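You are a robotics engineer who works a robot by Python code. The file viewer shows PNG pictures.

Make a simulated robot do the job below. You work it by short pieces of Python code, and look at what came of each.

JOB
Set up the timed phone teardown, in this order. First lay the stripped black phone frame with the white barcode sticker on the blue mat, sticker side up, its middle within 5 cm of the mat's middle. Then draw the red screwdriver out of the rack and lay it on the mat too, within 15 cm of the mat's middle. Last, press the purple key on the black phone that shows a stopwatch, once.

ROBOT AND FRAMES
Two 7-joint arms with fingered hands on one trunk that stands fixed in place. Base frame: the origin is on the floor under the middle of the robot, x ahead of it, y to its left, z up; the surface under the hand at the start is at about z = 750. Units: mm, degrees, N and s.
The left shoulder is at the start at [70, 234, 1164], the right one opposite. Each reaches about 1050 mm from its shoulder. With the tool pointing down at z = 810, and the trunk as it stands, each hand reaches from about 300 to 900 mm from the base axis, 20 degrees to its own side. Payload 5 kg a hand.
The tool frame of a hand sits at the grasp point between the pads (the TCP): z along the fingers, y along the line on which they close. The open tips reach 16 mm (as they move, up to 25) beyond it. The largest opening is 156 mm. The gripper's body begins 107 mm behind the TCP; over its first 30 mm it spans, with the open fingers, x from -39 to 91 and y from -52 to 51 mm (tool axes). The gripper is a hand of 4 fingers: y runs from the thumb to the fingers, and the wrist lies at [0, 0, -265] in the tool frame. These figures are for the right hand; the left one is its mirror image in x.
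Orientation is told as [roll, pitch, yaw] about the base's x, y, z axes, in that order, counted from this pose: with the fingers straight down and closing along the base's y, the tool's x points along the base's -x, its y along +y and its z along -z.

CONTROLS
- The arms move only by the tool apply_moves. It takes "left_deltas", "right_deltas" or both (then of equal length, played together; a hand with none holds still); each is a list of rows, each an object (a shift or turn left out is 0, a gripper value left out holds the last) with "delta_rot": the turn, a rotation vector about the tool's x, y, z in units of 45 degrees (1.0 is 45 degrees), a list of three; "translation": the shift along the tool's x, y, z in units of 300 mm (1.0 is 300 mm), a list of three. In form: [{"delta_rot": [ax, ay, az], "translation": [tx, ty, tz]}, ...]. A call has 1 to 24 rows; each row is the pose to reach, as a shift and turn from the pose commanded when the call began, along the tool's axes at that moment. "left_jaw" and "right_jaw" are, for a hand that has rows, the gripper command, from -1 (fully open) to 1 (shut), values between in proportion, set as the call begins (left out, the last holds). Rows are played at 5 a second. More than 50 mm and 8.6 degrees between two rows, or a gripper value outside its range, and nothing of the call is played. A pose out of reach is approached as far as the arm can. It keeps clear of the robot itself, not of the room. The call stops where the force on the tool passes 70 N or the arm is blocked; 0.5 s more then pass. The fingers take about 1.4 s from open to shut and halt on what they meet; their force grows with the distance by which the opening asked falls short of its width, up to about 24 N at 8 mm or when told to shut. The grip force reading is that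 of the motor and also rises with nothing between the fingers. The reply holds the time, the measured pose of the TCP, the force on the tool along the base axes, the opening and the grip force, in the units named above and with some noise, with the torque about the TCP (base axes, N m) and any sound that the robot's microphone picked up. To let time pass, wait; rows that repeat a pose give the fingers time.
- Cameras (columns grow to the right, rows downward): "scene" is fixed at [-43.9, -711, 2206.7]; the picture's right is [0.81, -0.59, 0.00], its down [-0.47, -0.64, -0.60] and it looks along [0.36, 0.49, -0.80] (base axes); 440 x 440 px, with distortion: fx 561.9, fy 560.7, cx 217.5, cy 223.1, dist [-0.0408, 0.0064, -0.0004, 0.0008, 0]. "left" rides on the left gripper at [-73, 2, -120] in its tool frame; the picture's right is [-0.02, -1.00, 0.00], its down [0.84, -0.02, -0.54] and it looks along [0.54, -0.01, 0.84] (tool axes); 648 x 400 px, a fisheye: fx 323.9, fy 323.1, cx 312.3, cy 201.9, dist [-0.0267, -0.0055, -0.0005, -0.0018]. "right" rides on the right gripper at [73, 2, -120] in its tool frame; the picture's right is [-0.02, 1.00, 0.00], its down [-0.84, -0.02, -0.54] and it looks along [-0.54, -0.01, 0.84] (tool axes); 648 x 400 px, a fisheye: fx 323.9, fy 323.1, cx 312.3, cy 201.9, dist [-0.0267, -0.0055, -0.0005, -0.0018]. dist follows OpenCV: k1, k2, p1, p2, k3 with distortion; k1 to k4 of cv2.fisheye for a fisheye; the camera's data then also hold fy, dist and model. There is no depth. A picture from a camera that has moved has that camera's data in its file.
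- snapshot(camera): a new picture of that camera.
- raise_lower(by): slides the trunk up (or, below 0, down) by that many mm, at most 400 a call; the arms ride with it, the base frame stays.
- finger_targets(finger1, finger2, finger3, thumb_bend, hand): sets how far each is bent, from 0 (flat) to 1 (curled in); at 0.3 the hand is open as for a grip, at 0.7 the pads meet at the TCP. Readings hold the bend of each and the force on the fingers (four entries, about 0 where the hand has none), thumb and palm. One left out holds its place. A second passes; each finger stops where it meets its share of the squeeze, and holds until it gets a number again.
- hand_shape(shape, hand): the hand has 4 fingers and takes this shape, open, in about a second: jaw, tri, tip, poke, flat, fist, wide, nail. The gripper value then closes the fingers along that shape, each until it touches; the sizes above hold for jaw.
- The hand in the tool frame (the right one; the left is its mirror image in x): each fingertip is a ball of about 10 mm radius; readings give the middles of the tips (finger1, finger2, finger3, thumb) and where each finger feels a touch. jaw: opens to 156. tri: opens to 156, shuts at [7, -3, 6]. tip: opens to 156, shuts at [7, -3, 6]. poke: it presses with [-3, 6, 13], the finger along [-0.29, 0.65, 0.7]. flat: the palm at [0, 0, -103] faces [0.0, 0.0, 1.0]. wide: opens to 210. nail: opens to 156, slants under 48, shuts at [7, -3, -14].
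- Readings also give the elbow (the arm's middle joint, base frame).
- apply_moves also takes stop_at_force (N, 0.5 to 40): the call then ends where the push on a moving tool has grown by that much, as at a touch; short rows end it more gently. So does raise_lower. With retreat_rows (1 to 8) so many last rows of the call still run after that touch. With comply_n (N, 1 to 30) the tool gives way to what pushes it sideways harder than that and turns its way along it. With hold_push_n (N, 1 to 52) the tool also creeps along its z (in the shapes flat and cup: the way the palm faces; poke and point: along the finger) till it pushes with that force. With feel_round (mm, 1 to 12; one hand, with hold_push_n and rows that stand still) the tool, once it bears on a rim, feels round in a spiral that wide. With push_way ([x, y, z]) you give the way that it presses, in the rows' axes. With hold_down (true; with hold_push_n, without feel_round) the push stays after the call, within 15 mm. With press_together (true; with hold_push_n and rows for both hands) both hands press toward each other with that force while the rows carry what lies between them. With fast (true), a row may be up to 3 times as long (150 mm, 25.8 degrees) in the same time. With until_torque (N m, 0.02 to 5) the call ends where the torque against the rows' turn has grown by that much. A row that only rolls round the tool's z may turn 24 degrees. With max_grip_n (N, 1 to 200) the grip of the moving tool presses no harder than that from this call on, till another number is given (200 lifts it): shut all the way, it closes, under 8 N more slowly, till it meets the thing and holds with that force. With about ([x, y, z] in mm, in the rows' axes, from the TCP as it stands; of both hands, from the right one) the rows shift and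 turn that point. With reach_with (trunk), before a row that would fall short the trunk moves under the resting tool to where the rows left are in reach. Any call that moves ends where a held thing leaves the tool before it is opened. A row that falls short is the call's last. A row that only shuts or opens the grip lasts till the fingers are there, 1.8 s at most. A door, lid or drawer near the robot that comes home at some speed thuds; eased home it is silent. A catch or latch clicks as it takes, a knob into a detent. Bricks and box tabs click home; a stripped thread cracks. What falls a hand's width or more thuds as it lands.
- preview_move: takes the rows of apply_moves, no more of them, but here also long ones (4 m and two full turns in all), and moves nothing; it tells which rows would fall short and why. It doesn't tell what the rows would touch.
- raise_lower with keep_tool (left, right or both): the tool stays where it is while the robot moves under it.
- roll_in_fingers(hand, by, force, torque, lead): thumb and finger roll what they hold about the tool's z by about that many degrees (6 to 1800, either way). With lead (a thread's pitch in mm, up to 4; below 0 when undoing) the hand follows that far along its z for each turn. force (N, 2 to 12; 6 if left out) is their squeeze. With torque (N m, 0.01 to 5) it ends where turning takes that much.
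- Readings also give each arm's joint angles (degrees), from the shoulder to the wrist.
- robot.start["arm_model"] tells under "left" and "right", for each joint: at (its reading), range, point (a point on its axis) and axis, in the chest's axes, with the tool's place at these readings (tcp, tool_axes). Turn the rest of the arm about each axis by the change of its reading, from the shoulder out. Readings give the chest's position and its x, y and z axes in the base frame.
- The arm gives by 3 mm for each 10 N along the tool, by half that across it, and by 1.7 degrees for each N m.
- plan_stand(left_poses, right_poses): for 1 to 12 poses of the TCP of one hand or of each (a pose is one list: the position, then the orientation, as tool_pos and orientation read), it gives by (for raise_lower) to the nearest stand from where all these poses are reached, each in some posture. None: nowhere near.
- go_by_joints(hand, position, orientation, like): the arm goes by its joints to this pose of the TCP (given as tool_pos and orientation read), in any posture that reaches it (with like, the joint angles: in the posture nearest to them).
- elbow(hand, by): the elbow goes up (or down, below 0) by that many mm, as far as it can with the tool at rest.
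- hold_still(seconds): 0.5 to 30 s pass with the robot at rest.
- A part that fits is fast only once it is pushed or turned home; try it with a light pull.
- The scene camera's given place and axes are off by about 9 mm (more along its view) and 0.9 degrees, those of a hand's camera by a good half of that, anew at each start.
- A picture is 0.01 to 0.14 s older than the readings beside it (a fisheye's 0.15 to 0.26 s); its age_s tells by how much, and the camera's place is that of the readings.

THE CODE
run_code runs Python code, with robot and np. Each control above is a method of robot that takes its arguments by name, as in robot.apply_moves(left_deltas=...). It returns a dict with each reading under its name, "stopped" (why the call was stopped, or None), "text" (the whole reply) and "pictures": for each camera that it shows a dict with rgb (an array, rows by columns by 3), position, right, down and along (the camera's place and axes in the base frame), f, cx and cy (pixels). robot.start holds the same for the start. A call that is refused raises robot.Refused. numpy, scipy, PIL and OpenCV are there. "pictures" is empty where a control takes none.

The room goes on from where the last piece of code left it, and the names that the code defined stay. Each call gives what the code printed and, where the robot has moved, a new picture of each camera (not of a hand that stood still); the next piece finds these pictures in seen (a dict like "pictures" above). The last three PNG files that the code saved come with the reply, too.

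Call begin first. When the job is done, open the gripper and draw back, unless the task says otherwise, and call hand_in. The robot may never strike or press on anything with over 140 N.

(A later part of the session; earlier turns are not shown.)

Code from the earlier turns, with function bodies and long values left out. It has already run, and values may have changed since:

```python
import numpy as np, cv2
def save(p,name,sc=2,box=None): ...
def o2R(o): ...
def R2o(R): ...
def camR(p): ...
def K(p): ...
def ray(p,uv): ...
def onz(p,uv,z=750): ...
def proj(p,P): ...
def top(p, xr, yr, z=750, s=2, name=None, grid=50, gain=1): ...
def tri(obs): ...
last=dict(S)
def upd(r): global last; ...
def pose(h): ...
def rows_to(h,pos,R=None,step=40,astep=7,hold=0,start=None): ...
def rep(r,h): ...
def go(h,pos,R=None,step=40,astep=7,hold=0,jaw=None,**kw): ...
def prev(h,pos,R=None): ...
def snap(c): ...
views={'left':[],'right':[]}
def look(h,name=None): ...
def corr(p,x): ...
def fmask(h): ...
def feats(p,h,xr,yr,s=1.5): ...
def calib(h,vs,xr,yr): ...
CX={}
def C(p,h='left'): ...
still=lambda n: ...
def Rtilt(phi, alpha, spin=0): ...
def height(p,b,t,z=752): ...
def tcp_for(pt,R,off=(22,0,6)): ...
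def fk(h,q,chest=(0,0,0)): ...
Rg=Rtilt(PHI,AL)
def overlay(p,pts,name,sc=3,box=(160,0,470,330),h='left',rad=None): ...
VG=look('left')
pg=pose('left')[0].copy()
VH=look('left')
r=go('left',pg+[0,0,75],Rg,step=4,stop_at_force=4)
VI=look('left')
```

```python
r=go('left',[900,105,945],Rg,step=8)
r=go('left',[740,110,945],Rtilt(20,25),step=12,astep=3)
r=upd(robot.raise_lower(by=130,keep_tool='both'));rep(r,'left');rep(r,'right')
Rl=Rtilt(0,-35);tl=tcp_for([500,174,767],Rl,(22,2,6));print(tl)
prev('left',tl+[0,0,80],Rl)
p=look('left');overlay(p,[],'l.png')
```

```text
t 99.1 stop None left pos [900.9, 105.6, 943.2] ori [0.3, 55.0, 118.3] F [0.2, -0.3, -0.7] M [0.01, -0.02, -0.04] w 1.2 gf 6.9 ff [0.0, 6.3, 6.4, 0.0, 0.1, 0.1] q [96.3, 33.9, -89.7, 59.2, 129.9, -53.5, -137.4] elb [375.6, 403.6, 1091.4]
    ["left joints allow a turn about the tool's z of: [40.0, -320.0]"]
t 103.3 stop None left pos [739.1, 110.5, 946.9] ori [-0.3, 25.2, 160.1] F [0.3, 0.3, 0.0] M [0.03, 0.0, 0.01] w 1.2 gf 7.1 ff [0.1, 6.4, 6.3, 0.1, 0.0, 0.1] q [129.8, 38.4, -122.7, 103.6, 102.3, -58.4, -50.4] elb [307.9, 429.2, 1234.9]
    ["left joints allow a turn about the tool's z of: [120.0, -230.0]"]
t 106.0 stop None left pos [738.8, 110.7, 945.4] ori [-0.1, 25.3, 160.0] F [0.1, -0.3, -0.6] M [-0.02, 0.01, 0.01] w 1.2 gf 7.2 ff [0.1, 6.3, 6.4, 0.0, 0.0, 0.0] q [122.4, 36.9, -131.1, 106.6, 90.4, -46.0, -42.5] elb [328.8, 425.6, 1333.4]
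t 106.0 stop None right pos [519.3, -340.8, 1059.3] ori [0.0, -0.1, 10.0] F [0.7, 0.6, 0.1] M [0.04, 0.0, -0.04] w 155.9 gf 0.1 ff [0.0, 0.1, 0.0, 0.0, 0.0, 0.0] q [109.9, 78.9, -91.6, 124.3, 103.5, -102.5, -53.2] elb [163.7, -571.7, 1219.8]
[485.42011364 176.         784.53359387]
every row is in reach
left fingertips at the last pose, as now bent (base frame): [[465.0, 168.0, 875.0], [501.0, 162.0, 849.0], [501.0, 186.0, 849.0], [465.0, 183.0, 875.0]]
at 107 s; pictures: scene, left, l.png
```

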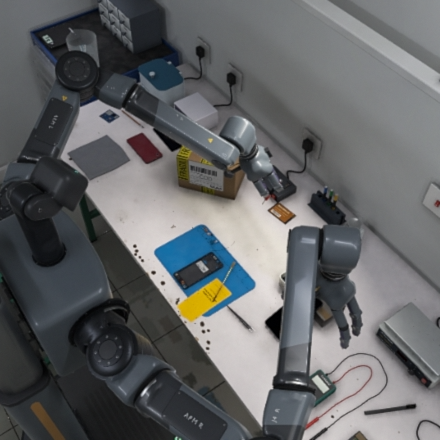

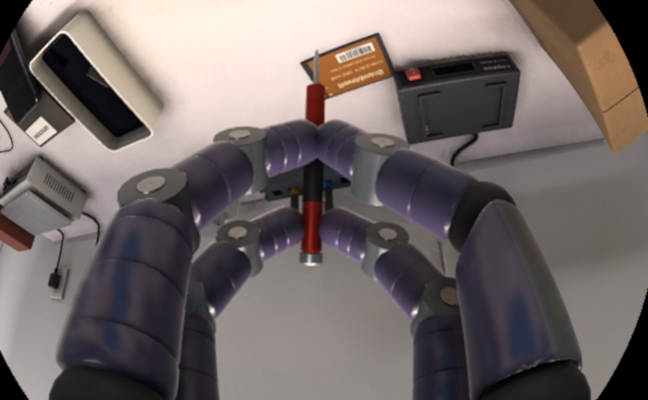

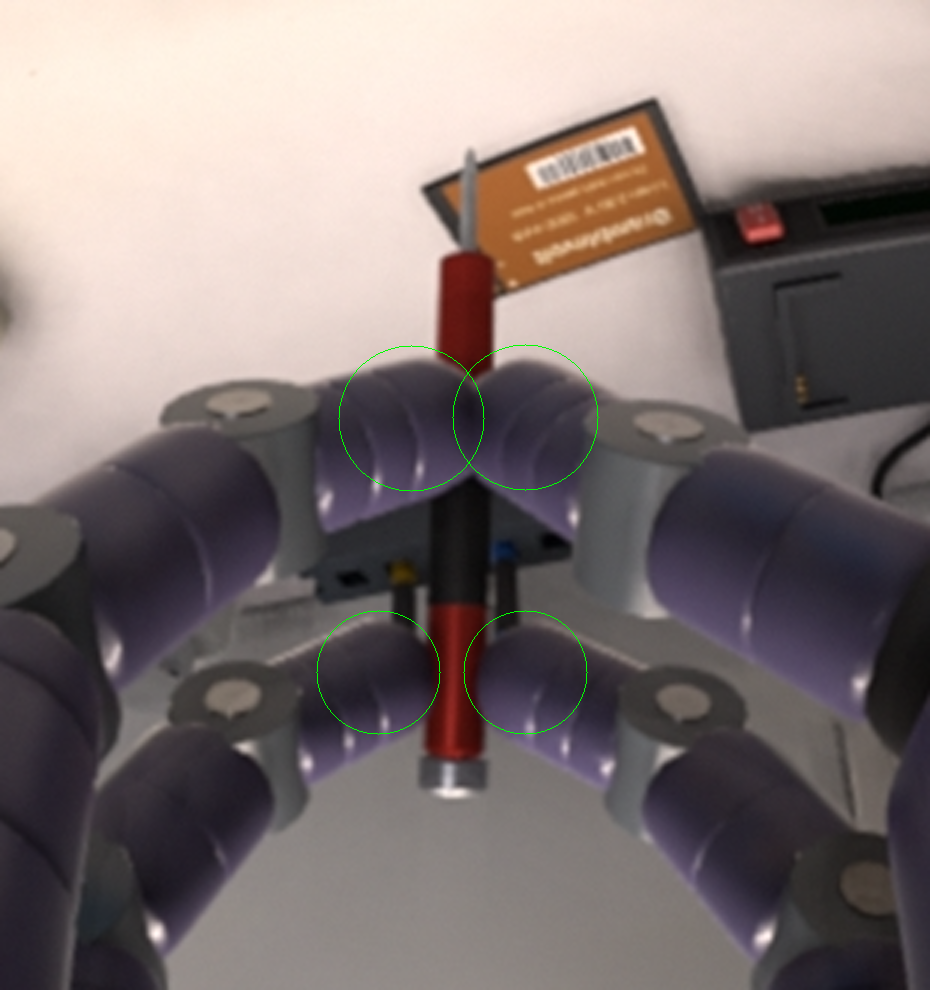

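```python
r=go('left',[580,150,890],Rtilt(5,-5),step=12,astep=3)
r=go('left',tl+[0,0,55],Rtilt(0,-33),step=10,astep=3,hold=2)
VJ=look('left');overlay(VJ,[],'l.png');print(last['left_fingertips'],last.get('left_touch'))
save(snap('scene'),'s.png',7,(130,180,280,320))
```

```text
t 110.0 stop None left pos [581.2, 150.4, 891.0] ori [0.0, -4.8, 175.0] F [-0.1, -0.4, 0.4] M [-0.01, -0.03, 0.01] w 1.2 gf 7.3 ff [0.0, 6.3, 6.3, 0.0, 0.0, 0.1] q [117.2, 42.2, -123.9, 112.2, 108.0, -72.1, -34.9] elb [325.5, 452.0, 1299.2]
    ["left joints allow a turn about the tool's z of: [140.0, -220.0]"]
t 113.0 stop None left pos [483.5, 175.5, 841.9] ori [-0.1, -33.3, 179.9] F [-0.5, 0.0, -0.5] M [0.03, 0.0, -0.02] w 1.2 gf 6.4 ff [0.0, 6.4, 6.3, 0.0, 0.1, 0.0] q [107.9, 39.9, -124.2, 103.1, 126.7, -85.8, -40.1] elb [348.3, 438.3, 1262.4]
    ["left joints allow a turn about the tool's z of: [140.0, -220.0]"]
[[-21.7, 8.1, 5.4], [22.7, 13.9, 6.9], [21.9, -9.7, 6.3], [-22.5, -7.3, 4.4]] [None, [23.8, 6.6, 7.1], [21.8, -2.2, 5.4], None]
at 114 s; pictures: scene, left, l.png, s.png
```

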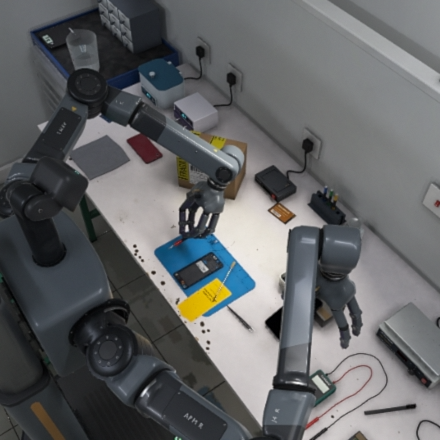

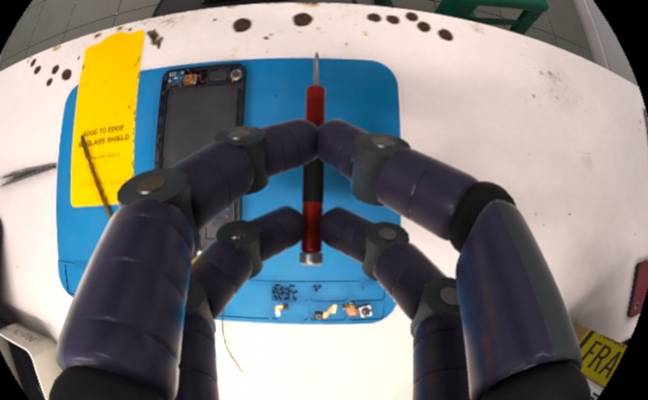

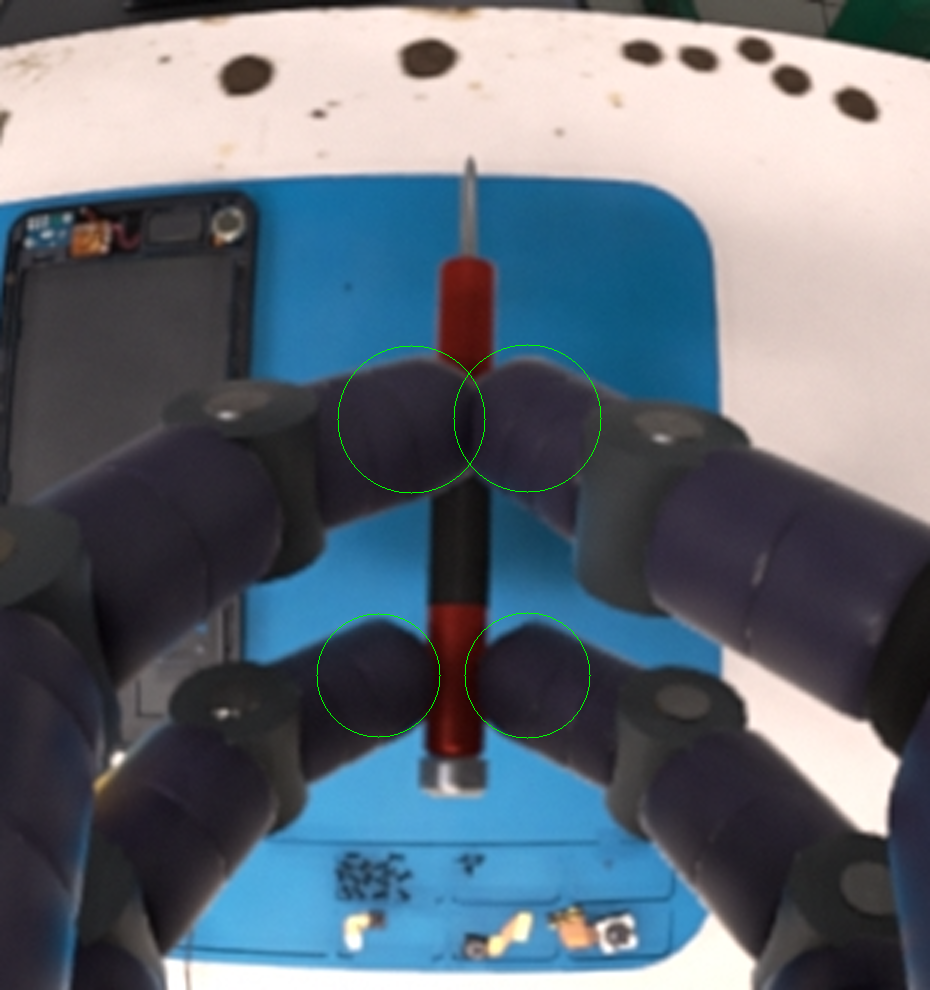

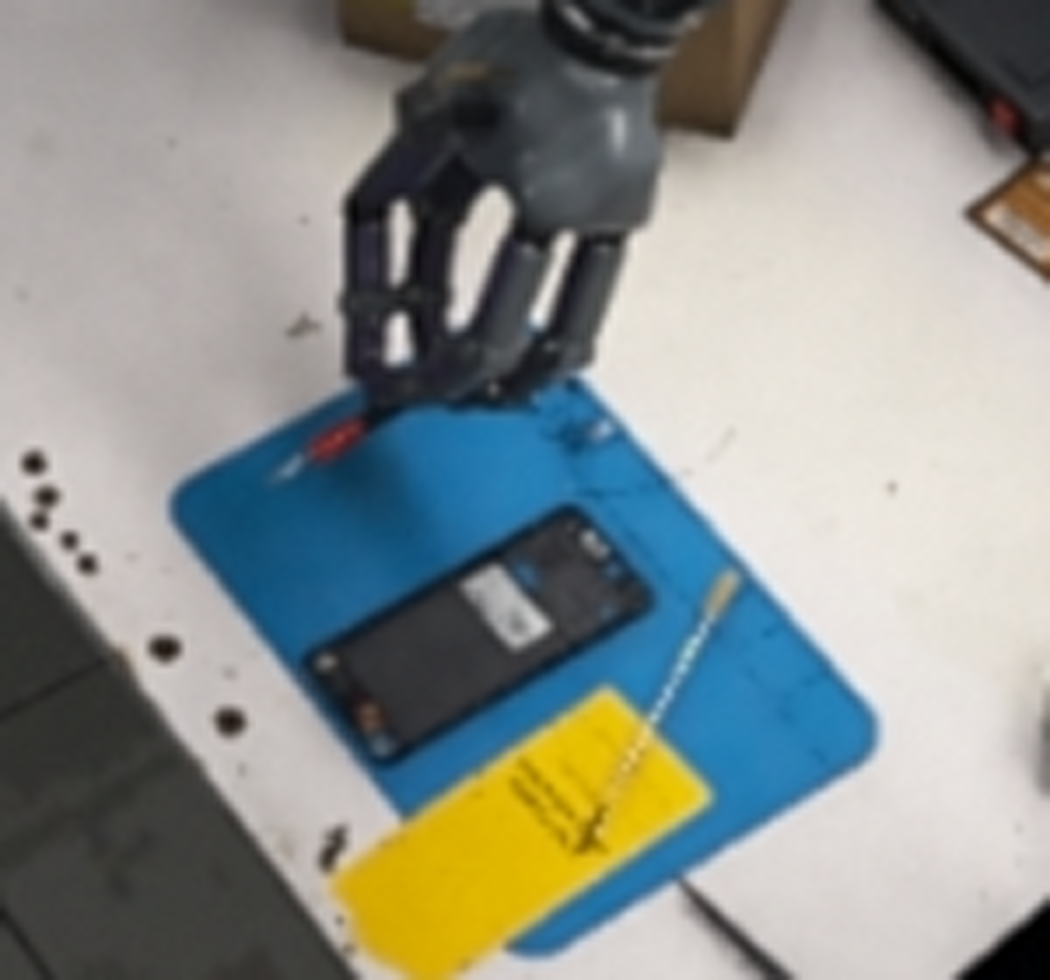

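```python
Rl=Rtilt(0,-32);tl=tcp_for([502,172,766],Rl,(22,2,6))
r=go('left',tl+[0,0,14],Rl,step=6,hold=2,stop_at_force=3)
if not r['stopped']:
    r=go('left',tl+[0,0,-6],Rl,step=1.2,stop_at_force=2)
VK=look('left');overlay(VK,[],'l.png');rep(last,'left');print(last.get('left_touch'))
print((VK['tcp']+np.array(last['left_fingertips'])@VK['Rt'].T).round(1))
save(snap('scene'),'s.png',7,(130,180,280,320))
```

```text
t 116.1 stop None left pos [488.3, 173.3, 793.7] ori [0.1, -32.4, 179.6] F [-0.1, -0.6, -0.5] M [-0.02, 0.01, -0.01] w 1.2 gf 6.8 ff [0.0, 6.2, 6.4, 0.0, 0.1, 0.0] q [104.1, 37.7, -126.0, 100.9, 124.1, -81.2, -41.5] elb [358.8, 426.9, 1243.9]
    ["left joints allow a turn about the tool's z of: [130.0, -220.0]"]
t 119.6 stop stopped in row 15 (left hand): the force on the tool changed by as much as was asked; the commanded pose now lies on the row's line, as far along as the tool got left pos [486.7, 173.6, 782.1] ori [0.1, -31.9, -179.8] F [0.8, 0.6, 0.9] M [0.0, 0.0, 0.03] w 1.2 gf 7.4 ff [0.0, 7.6, 6.7, 0.1, 0.1, 0.0] q [102.9, 37.8, -126.3, 100.8, 122.9, -79.8, -41.0] elb [361.6, 427.9, 1238.0]
    ["left joints allow a turn about the tool's z of: [130.0, -220.0]", "stopped in row 15 (left hand): the force on the tool changed by as much as was asked; the commanded pose now lies on the row's line, as far along as the tool got"]
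t 120.3 stop None left pos [486.7, 173.6, 782.1] ori [0.1, -31.9, -179.8] F [0.1, 0.1, 1.0] M [-0.05, 0.01, 0.02] w 1.2 gf 6.8 ff [0.0, 7.9, 6.7, 0.1, 0.1, 0.0] q [102.9, 37.8, -126.3, 100.8, 122.9, -79.8, -41.0] elb [361.6, 427.9, 1238.0]
[None, [23.1, 7.8, 8.1], [22.1, -2.9, 5.8], None]
[[465.5 165.4 789. ]
 [502.4 159.7 764.3]
 [501.9 183.3 765.2]
 [465.2 180.8 790.2]]
at 121 s; pictures: scene, left, l.png, s.png
```

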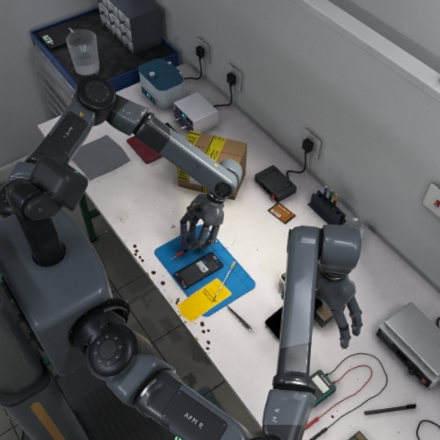

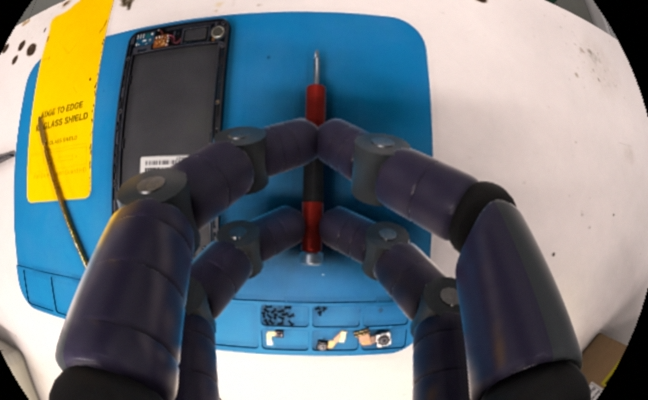

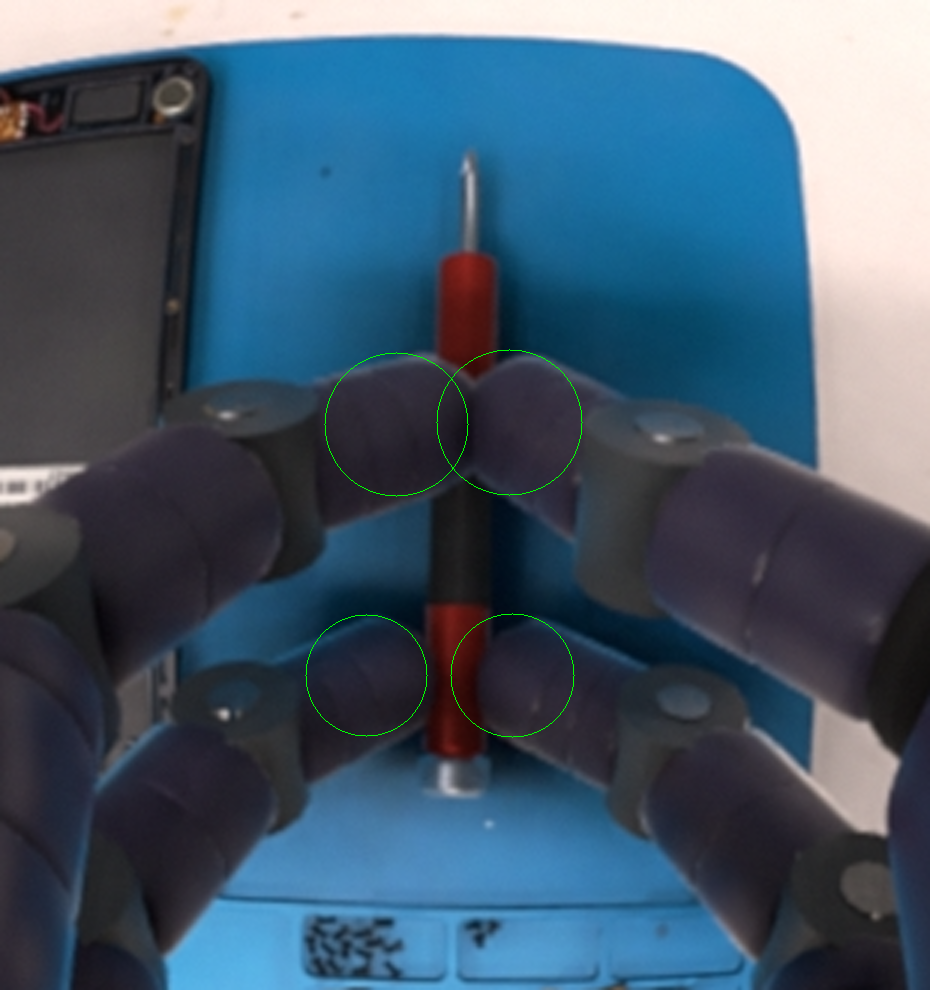

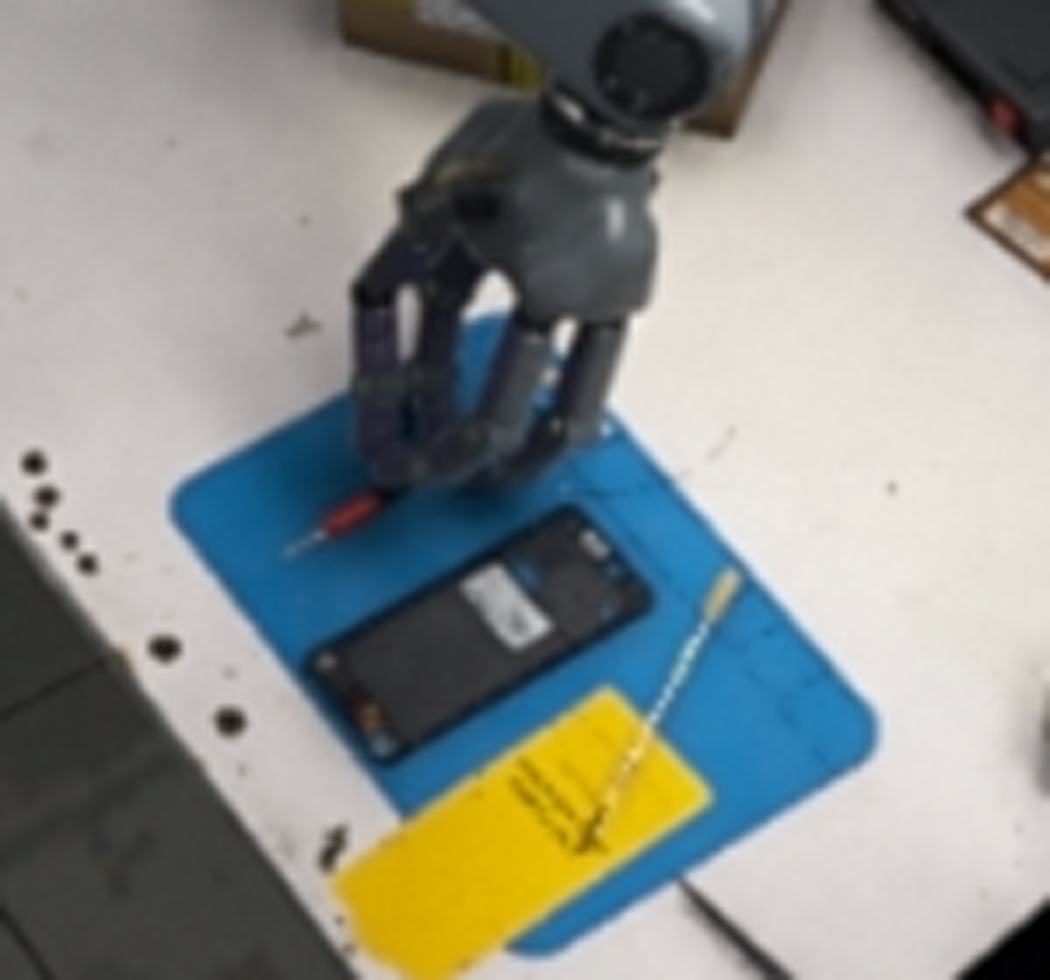

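```python
r=upd(robot.apply_moves(left_deltas=still(6),left_jaw=0.8));rep(r,'left')
p=look('left');overlay(p,[],'l.png');print(last['left_fingertips'],last.get('left_touch'))
```

```text
t 122.6 stop None left pos [486.8, 173.6, 781.9] ori [0.0, -31.9, -179.8] F [0.0, -0.1, 0.1] M [0.0, 0.01, 0.02] w 15.3 gf 0.0 ff [0.0, 0.0, 0.3, 0.0, 0.0, 0.0] q [102.9, 37.7, -126.3, 100.8, 122.9, -79.8, -41.0] elb [361.6, 427.9, 1238.0]
    ["left joints allow a turn about the tool's z of: [130.0, -220.0]"]
[[-21.8, 17.0, 5.9], [21.6, 16.8, 6.0], [21.8, -18.6, 5.5], [-22.3, -16.9, 7.6]] [None, [23.1, 7.8, 8.1], [22.1, -2.9, 5.8], None]
at 123 s; pictures: scene, left, l.png
```

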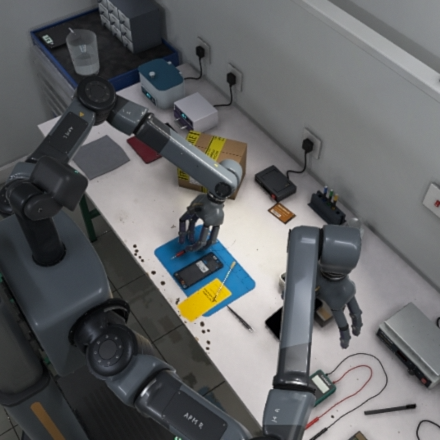

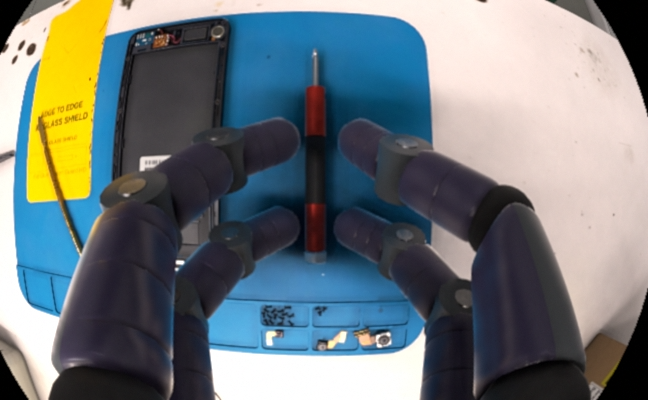

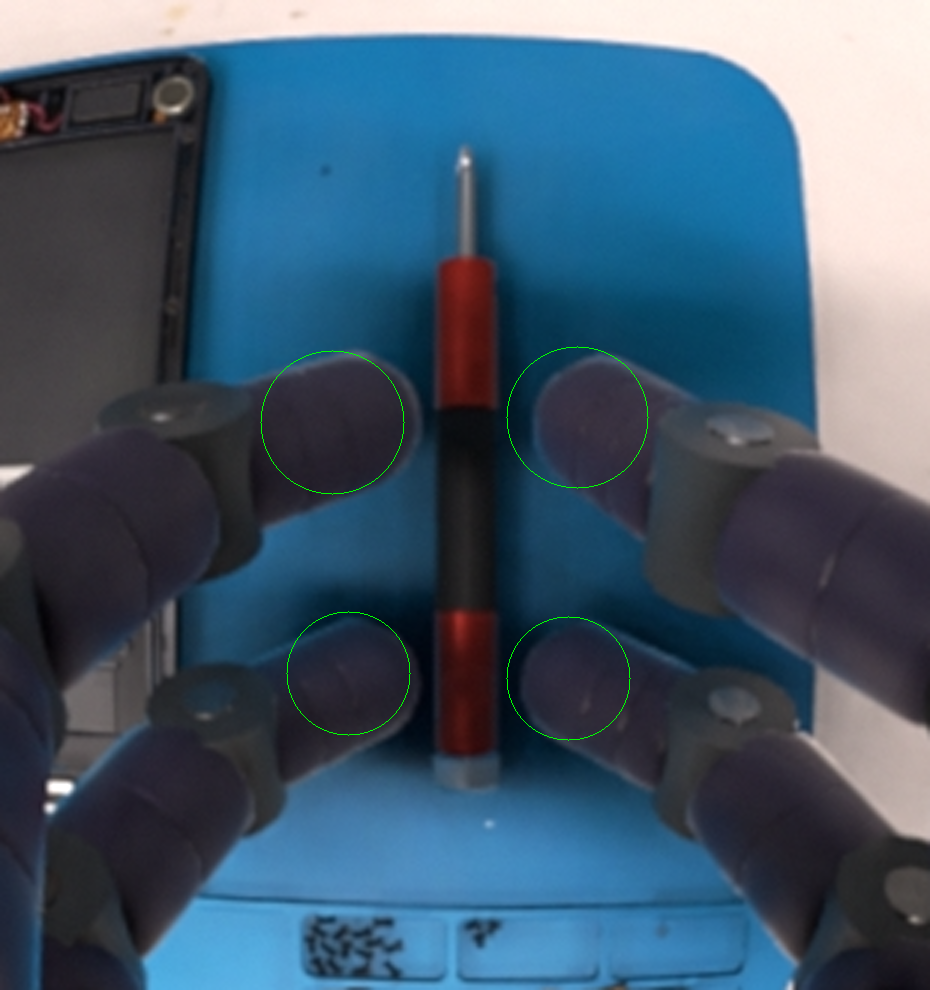

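```python
p0=pose('left')[0]
r=go('left',p0+[0,0,25],step=4)
r=go('left',[490,150,900],Rtilt(0,-20),step=25,astep=4)
r=upd(robot.hand_shape(shape='jaw',hand='left'))
p=look('left','l.png')
top(C(p),(340,620),(-100,260),z=757,s=3,name='a.png',grid=20)
```

```text
t 125.2 stop None left pos [485.0, 174.0, 805.5] ori [0.1, -31.9, -179.8] F [0.6, -0.5, 0.0] M [0.03, -0.01, -0.01] w 15.3 gf 0.0 ff [0.0, 0.0, 0.0, 0.0, 0.0, 0.0] q [104.8, 39.2, -125.1, 102.5, 123.7, -81.8, -40.0] elb [356.5, 438.3, 1245.7]
    ["left joints allow a turn about the tool's z of: [140.0, -220.0]"]
t 126.7 stop None left pos [489.9, 150.2, 899.9] ori [0.0, -19.9, -179.8] F [0.7, 0.5, 0.0] M [0.0, 0.02, -0.01] w 15.3 gf 0.0 ff [0.0, 0.1, 0.0, 0.0, 0.0, 0.1] q [118.0, 44.5, -123.0, 115.9, 121.0, -80.3, -30.9] elb [316.6, 458.7, 1303.4]
    ["left joints allow a turn about the tool's z of: [140.0, -210.0]"]
at 128 s; pictures: scene, left, l.png, a.png
```

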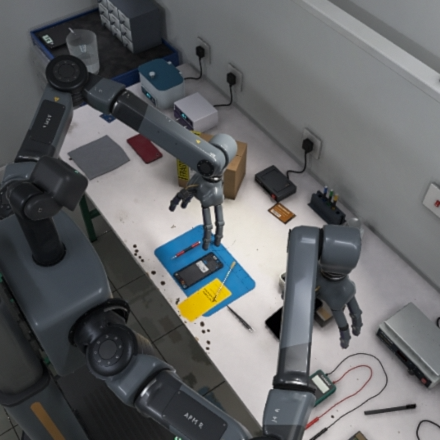

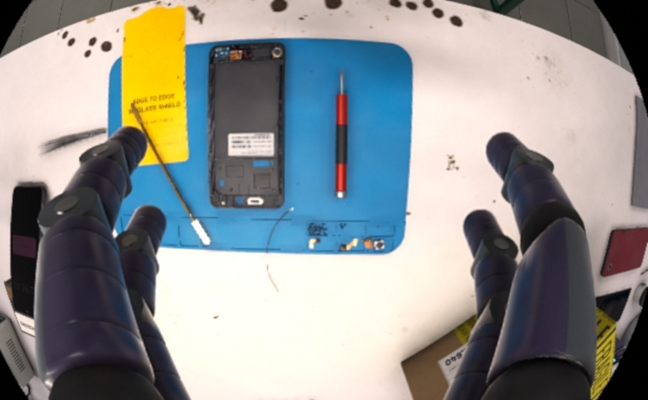

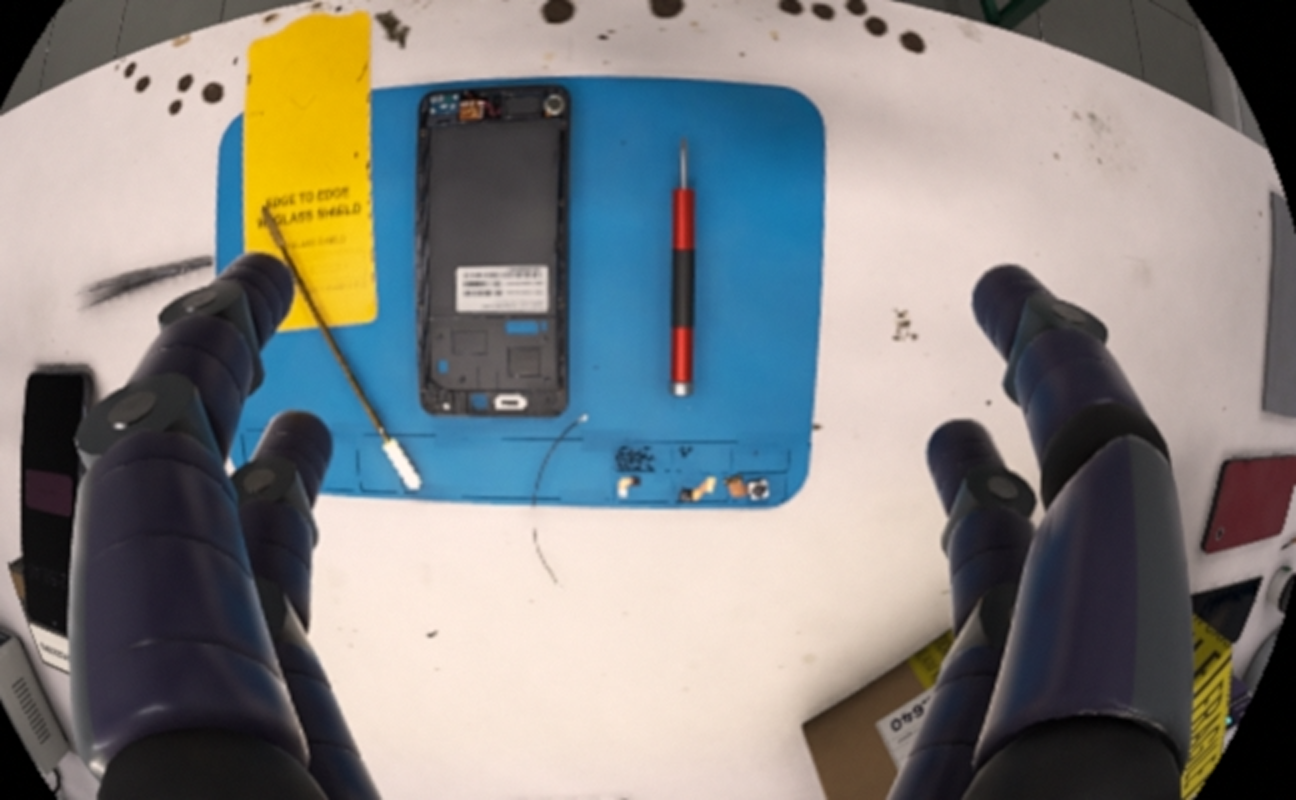

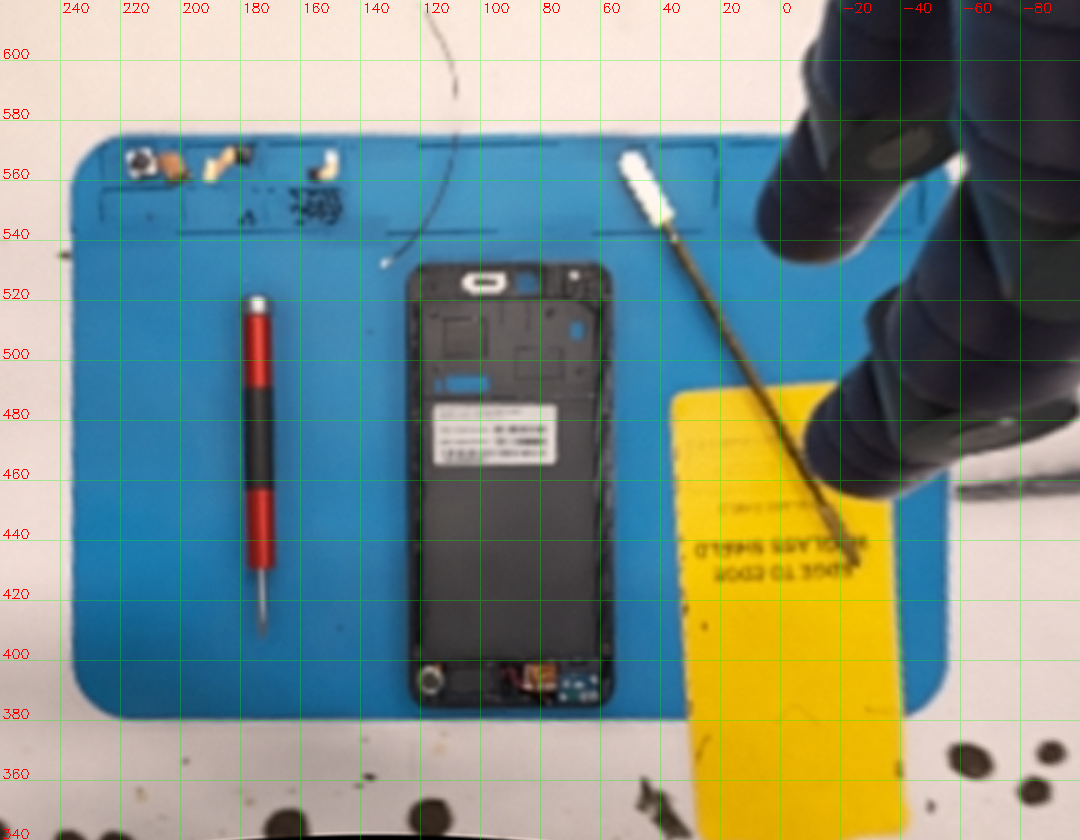

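```python
r=go('left',[540,220,1010],Rtilt(0,-5),step=30)
r=go('right',[560,-215,900],[0,10,0],step=30,hold=2);R1=look('right')
r=go('right',[600,-150,890],[0,15,25],step=30,hold=2);R2=look('right')
r=go('right',[500,-260,880],[0,-10,-20],step=30,hold=2);R3=look('right')
g=lambda im:(255*(im/255.)**0.55).astype(np.uint8)
for i,p in enumerate((R1,R2,R3)): save(g(p['rgb']),f'r{i}.png',2)
```

```text
t 129.7 stop None left pos [539.6, 220.5, 1012.4] ori [0.1, -5.1, 180.0] F [0.1, 0.0, -0.2] M [0.03, -0.02, -0.03] w 155.5 gf 0.1 ff [0.0, 0.0, 0.1, 0.0, 0.0, 0.0] q [130.8, 56.8, -121.5, 119.7, 114.7, -86.1, -34.7] elb [247.2, 513.0, 1320.3]
    ["left joints allow a turn about the tool's z of: [140.0, -210.0]"]
t 131.9 stop None right pos [559.7, -214.7, 901.2] ori [0.0, 9.9, -0.1] F [0.4, 0.1, -0.9] M [0.0, 0.05, 0.02] w 155.9 gf 0.1 ff [0.0, 0.1, 0.1, 0.1, 0.1, 0.0] q [95.4, 56.6, -99.5, 113.2, 99.1, -89.8, -34.2] elb [289.6, -508.2, 1210.2]
    ["right joints allow a turn about the tool's z of: [210.0, -130.0]"]
t 134.1 stop None right pos [600.5, -149.7, 887.7] ori [-0.1, 15.1, 25.1] F [0.1, 0.7, 0.0] M [0.01, -0.01, 0.0] w 155.9 gf 0.0 ff [0.0, 0.1, 0.0, 0.1, 0.0, 0.0] q [94.2, 38.7, -100.4, 98.6, 100.5, -94.4, -56.0] elb [362.7, -428.2, 1210.4]
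    ["right joints allow a turn about the tool's z of: [230.0, -110.0]"]
t 137.8 stop None right pos [501.3, -259.5, 879.5] ori [0.2, -10.1, -20.0] F [-0.3, -0.8, 0.2] M [-0.06, 0.01, 0.0] w 155.9 gf 0.0 ff [0.1, 0.0, 0.0, 0.0, 0.1, 0.0] q [92.6, 77.8, -104.6, 139.6, 71.2, -80.4, -6.1] elb [174.3, -567.2, 1195.9]
    ["right joints allow a turn about the tool's z of: [170.0, -160.0]"]
at 138 s; pictures: scene, right, left, r0.png, r1.png, r2.png
```

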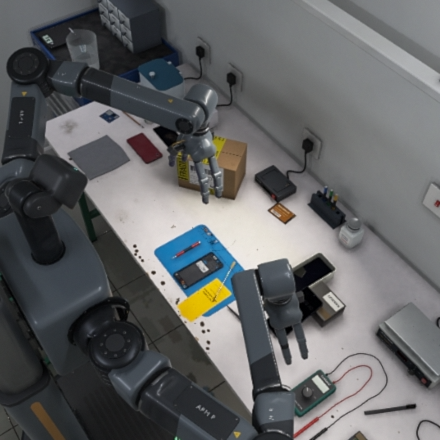

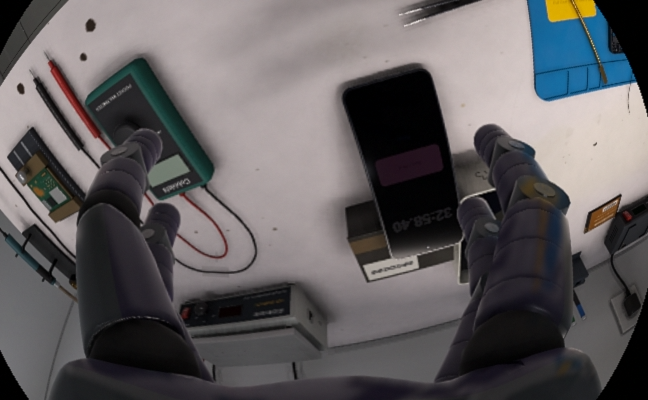

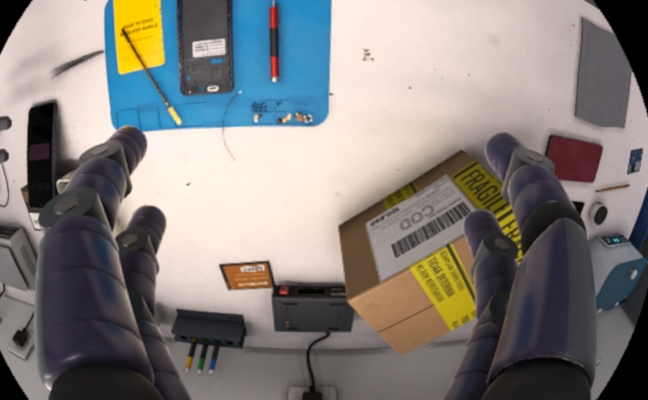

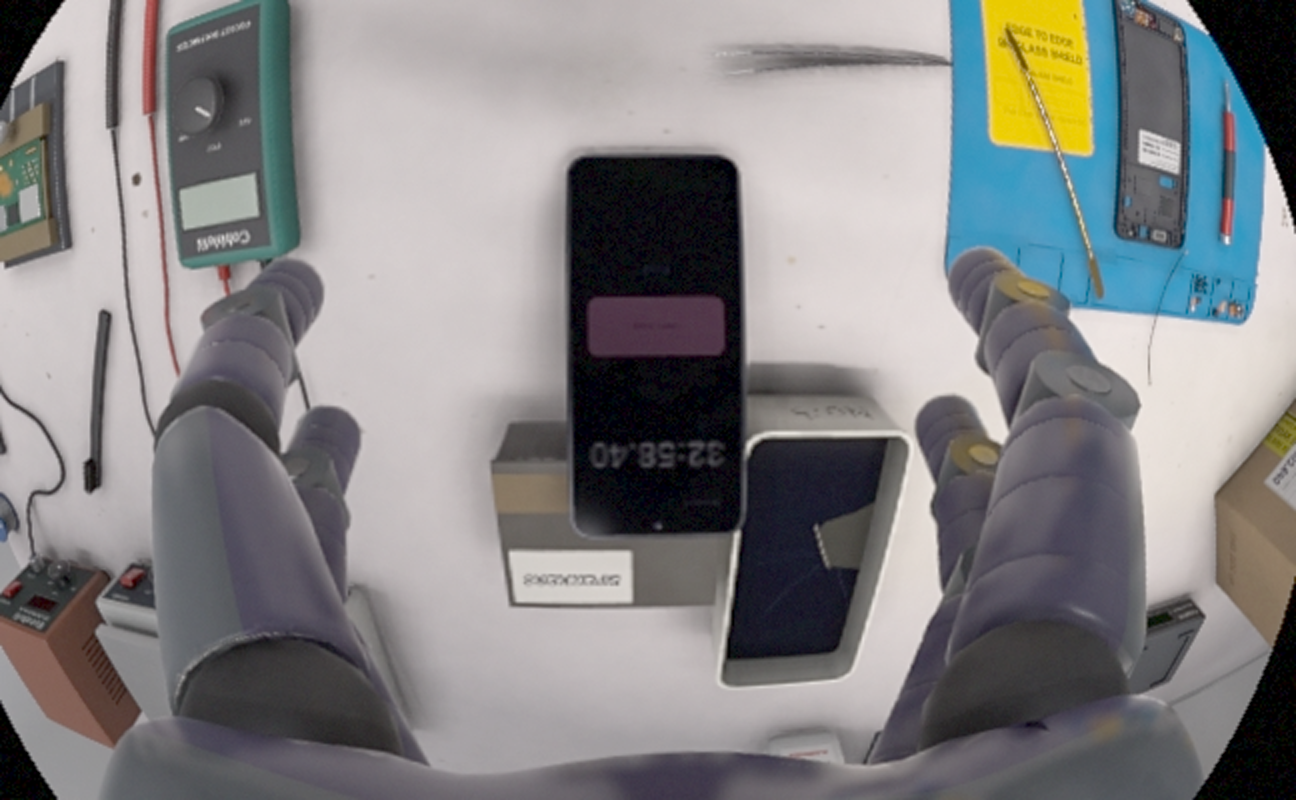

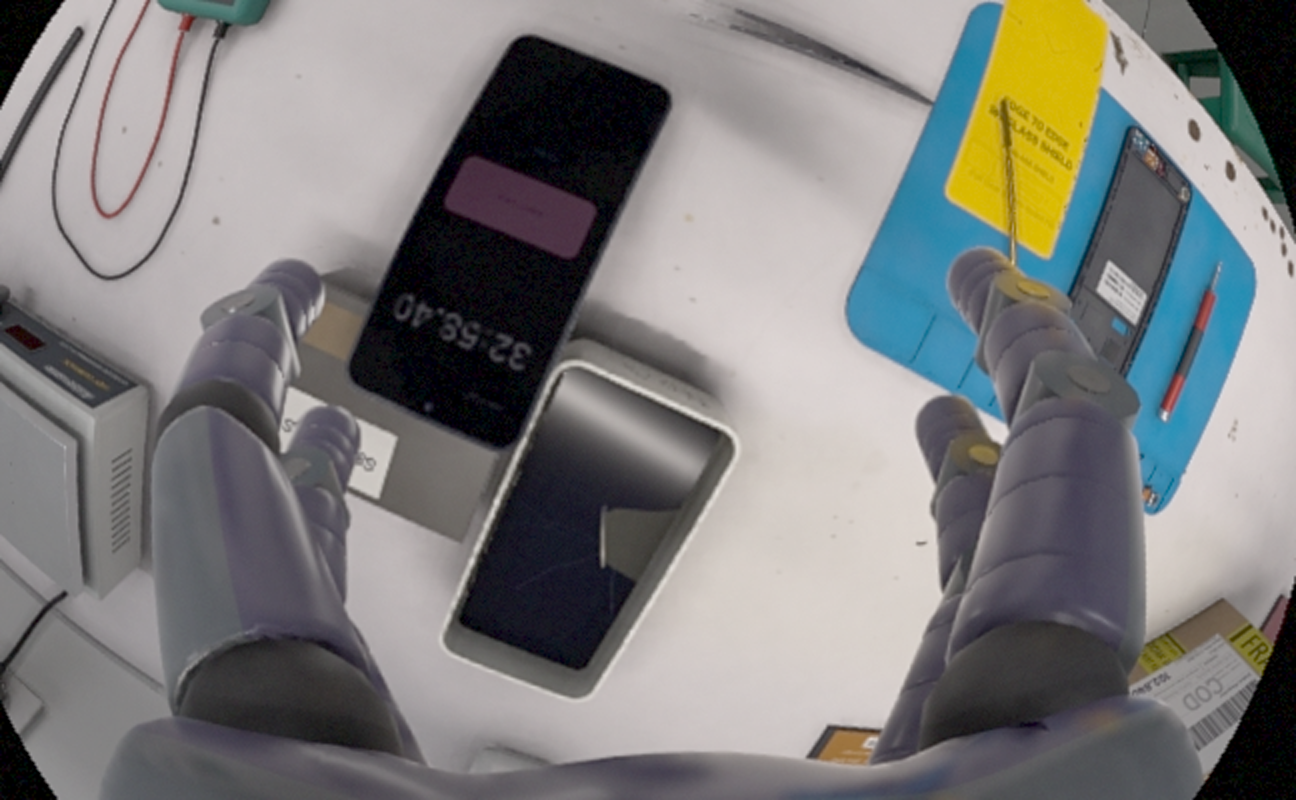

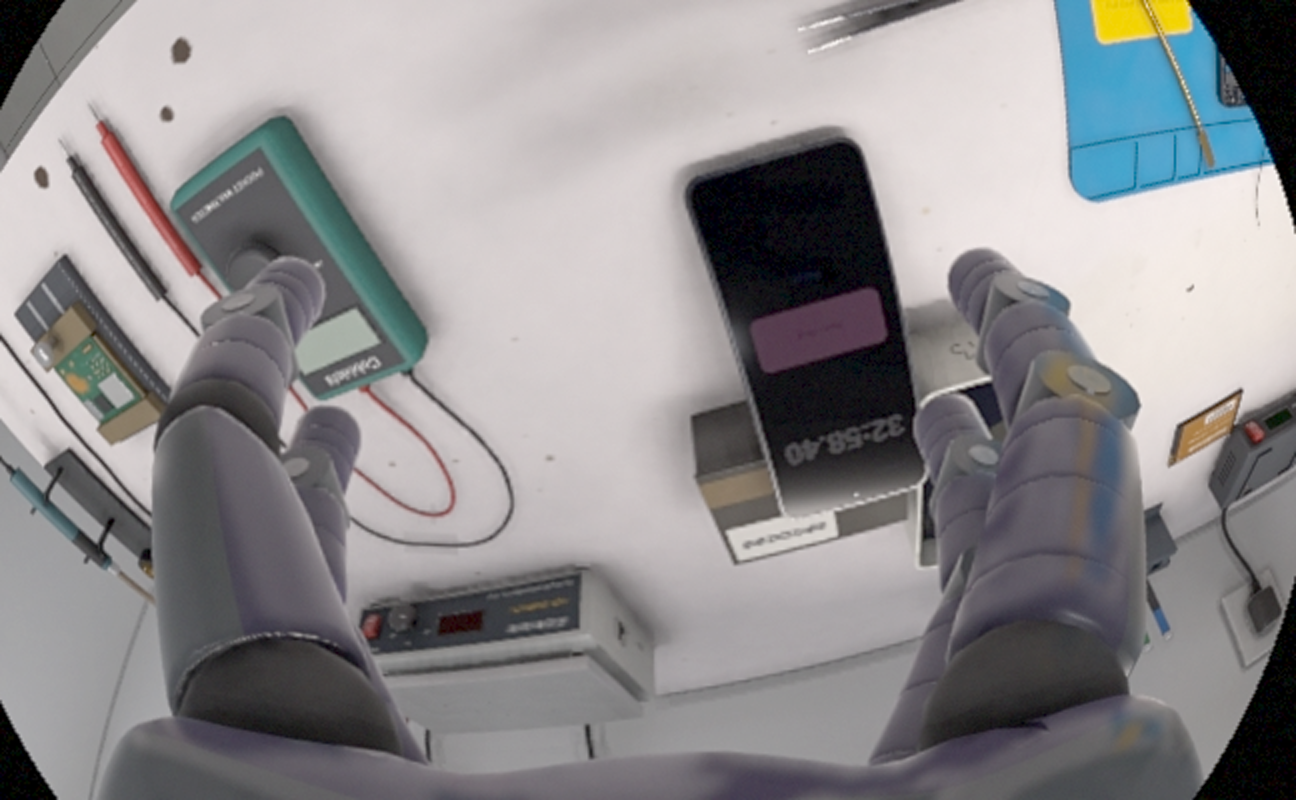

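```python
CX['right']=calib('right',views['right'],(325,980),(-550,350))
for cx in (np.zeros(6),CX['right']):
    a,b,c=[corr(p,cx) for p in (R1,R2,R3)]
    h2=lambda u,v:(u/2-0.25,v/2-0.25)
    key=tri([(a,h2(656,326)),(b,h2(520,206)),(c,h2(820,331))])
    dot=tri([(a,h2(658,526)),(b,h2(429,407)),(c,h2(856,495))])
    zero=tri([(a,h2(598,456)),(b,h2(403,307)),(c,h2(794,455))])
    three=tri([(a,h2(716,453)),(b,h2(522,355)),(c,h2(896,426))])
    spot=tri([(a,h2(791,261)),(b,h2(689,218)),(c,h2(926,211))])
    for n,t in (('key',key),('dot',dot),('0',zero),('3',three),('spot',spot)): print(n,t[0].round(1),t[1])
Pts=np.array([key[0],dot[0],zero[0],three[0]]);n=np.linalg.svd(Pts-Pts.mean(0))[2][2];n*=np.sign(n[2]);print(n,np.degrees(np.arccos(n[2])))
save(g(R1['rgb'])[::-1,::-1],'k.png',7,(648-385,400-275,648-275,400-70))
```

```text
1404 matches
[0. 0. 0. 0. 0. 0.] med 0.7604381472065629 z pct [735.6 739.7 748.9 775.3]
[ -0.4    0.76  -0.43  -5.29   0.53 -10.13] med 0.296121615824641 z pct [747.1 750.3 753.3 779.5]
key [ 583.6 -203.8  778.1] [array([ 0.3, -0.7]), array([-3.1,  0.3]), array([ 1.8, -1.3])]
dot [ 662.4 -204.6  805. ] [array([-0.1, -1. ]), array([-3.2,  0.6]), array([ 2. , -1.2])]
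0 [ 633.4 -228.6  795.6] [array([ 0.3, -1. ]), array([-3. ,  0.6]), array([ 1.6, -1.1])]
3 [ 632.5 -180.1  796.6] [array([ 0.2, -1. ]), array([-3.8,  0.5]), array([ 2.2, -1.3])]
spot [ 562.1 -140.3  745.8] [array([ 0.3, -0.7]), array([-2.7,  0.3]), array([ 1.6, -0.8])]
key [ 584.1 -205.2  780.2] [array([ 0.6, -0.7]), array([0. , 0.4]), array([-0.6,  0.5])]
dot [ 664.1 -205.1  810. ] [array([ 0.4, -1. ]), array([-0.1,  0.7]), array([-0.3,  0.5])]
0 [ 635.  -230.1  799.6] [array([ 0.7, -0.9]), array([-0.1,  0.6]), array([-0.7,  0.6])]
3 [ 633.9 -180.3  800.2] [array([ 0.5, -1.1]), array([-0.3,  0.7]), array([-0.4,  0.5])]
spot [ 561.2 -139.5  746.2] [array([ 0.4, -1. ]), array([0.1, 0.7]), array([-0.5,  0.6])]
[-0.35088239 -0.02005485  0.93620476] 20.57633773078563
at 138 s; pictures: k.png
```

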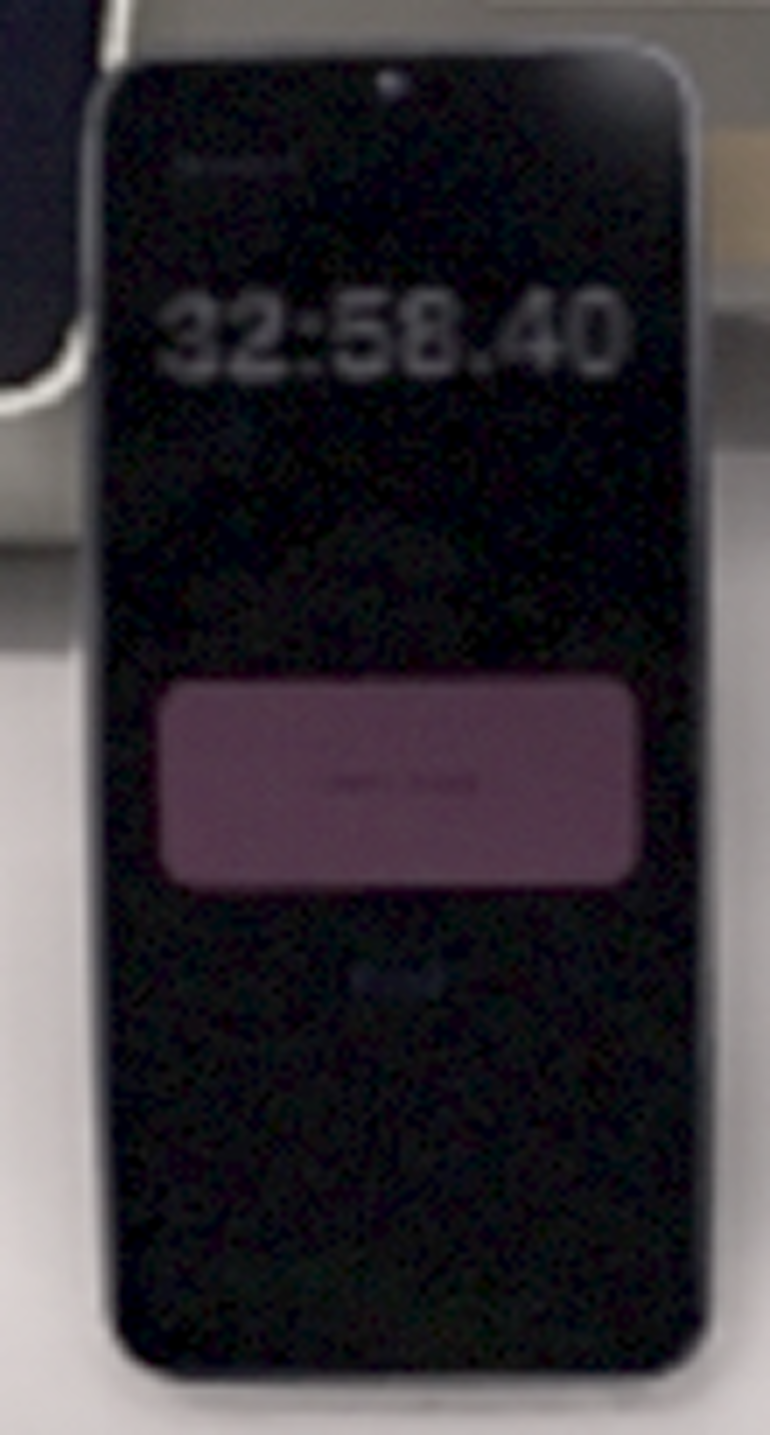

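```python
r=go('right',[560,-205,900],[0,-10,0],step=30)
r=upd(robot.hand_shape(shape='poke',hand='right'));print(r['right_fingertips'],r['right_bend']);rep(r,'right')
p=look('right');save(g(p['rgb']),'r.png',2)
save(snap('scene'),'s.png',7,(230,230,370,370))
```

```text
t 139.4 stop None right pos [557.8, -204.4, 899.5] ori [-0.1, -9.6, 0.0] F [0.2, 0.1, -0.5] M [0.0, -0.01, 0.03] w 155.9 gf 0.1 ff [0.0, 0.1, 0.0, 0.0, 0.0, 0.1] q [93.7, 65.8, -101.5, 130.3, 77.0, -78.9, -23.9] elb [243.4, -538.3, 1202.0]
    ["right joints allow a turn about the tool's z of: [190.0, -150.0]"]
[[21.6, 12.3, -36.1], [-22.4, 11.0, -36.9], [-21.9, -10.4, -36.9], [1.4, 5.0, 7.2]] [0.8, 0.8, 0.81, 0.3]
t 141.0 stop None right pos [558.6, -205.3, 900.5] ori [0.2, -9.9, -0.3] F [-0.2, 0.2, 0.5] M [-0.01, -0.01, -0.01] w 0.0 gf 0.0 ff [0.0, 0.0, 0.0, 0.0, 0.1, 0.0] q [93.6, 66.1, -101.5, 130.5, 76.8, -78.6, -23.9] elb [244.4, -545.7, 1208.7]
at 142 s; pictures: scene, right, r.png, s.png
```

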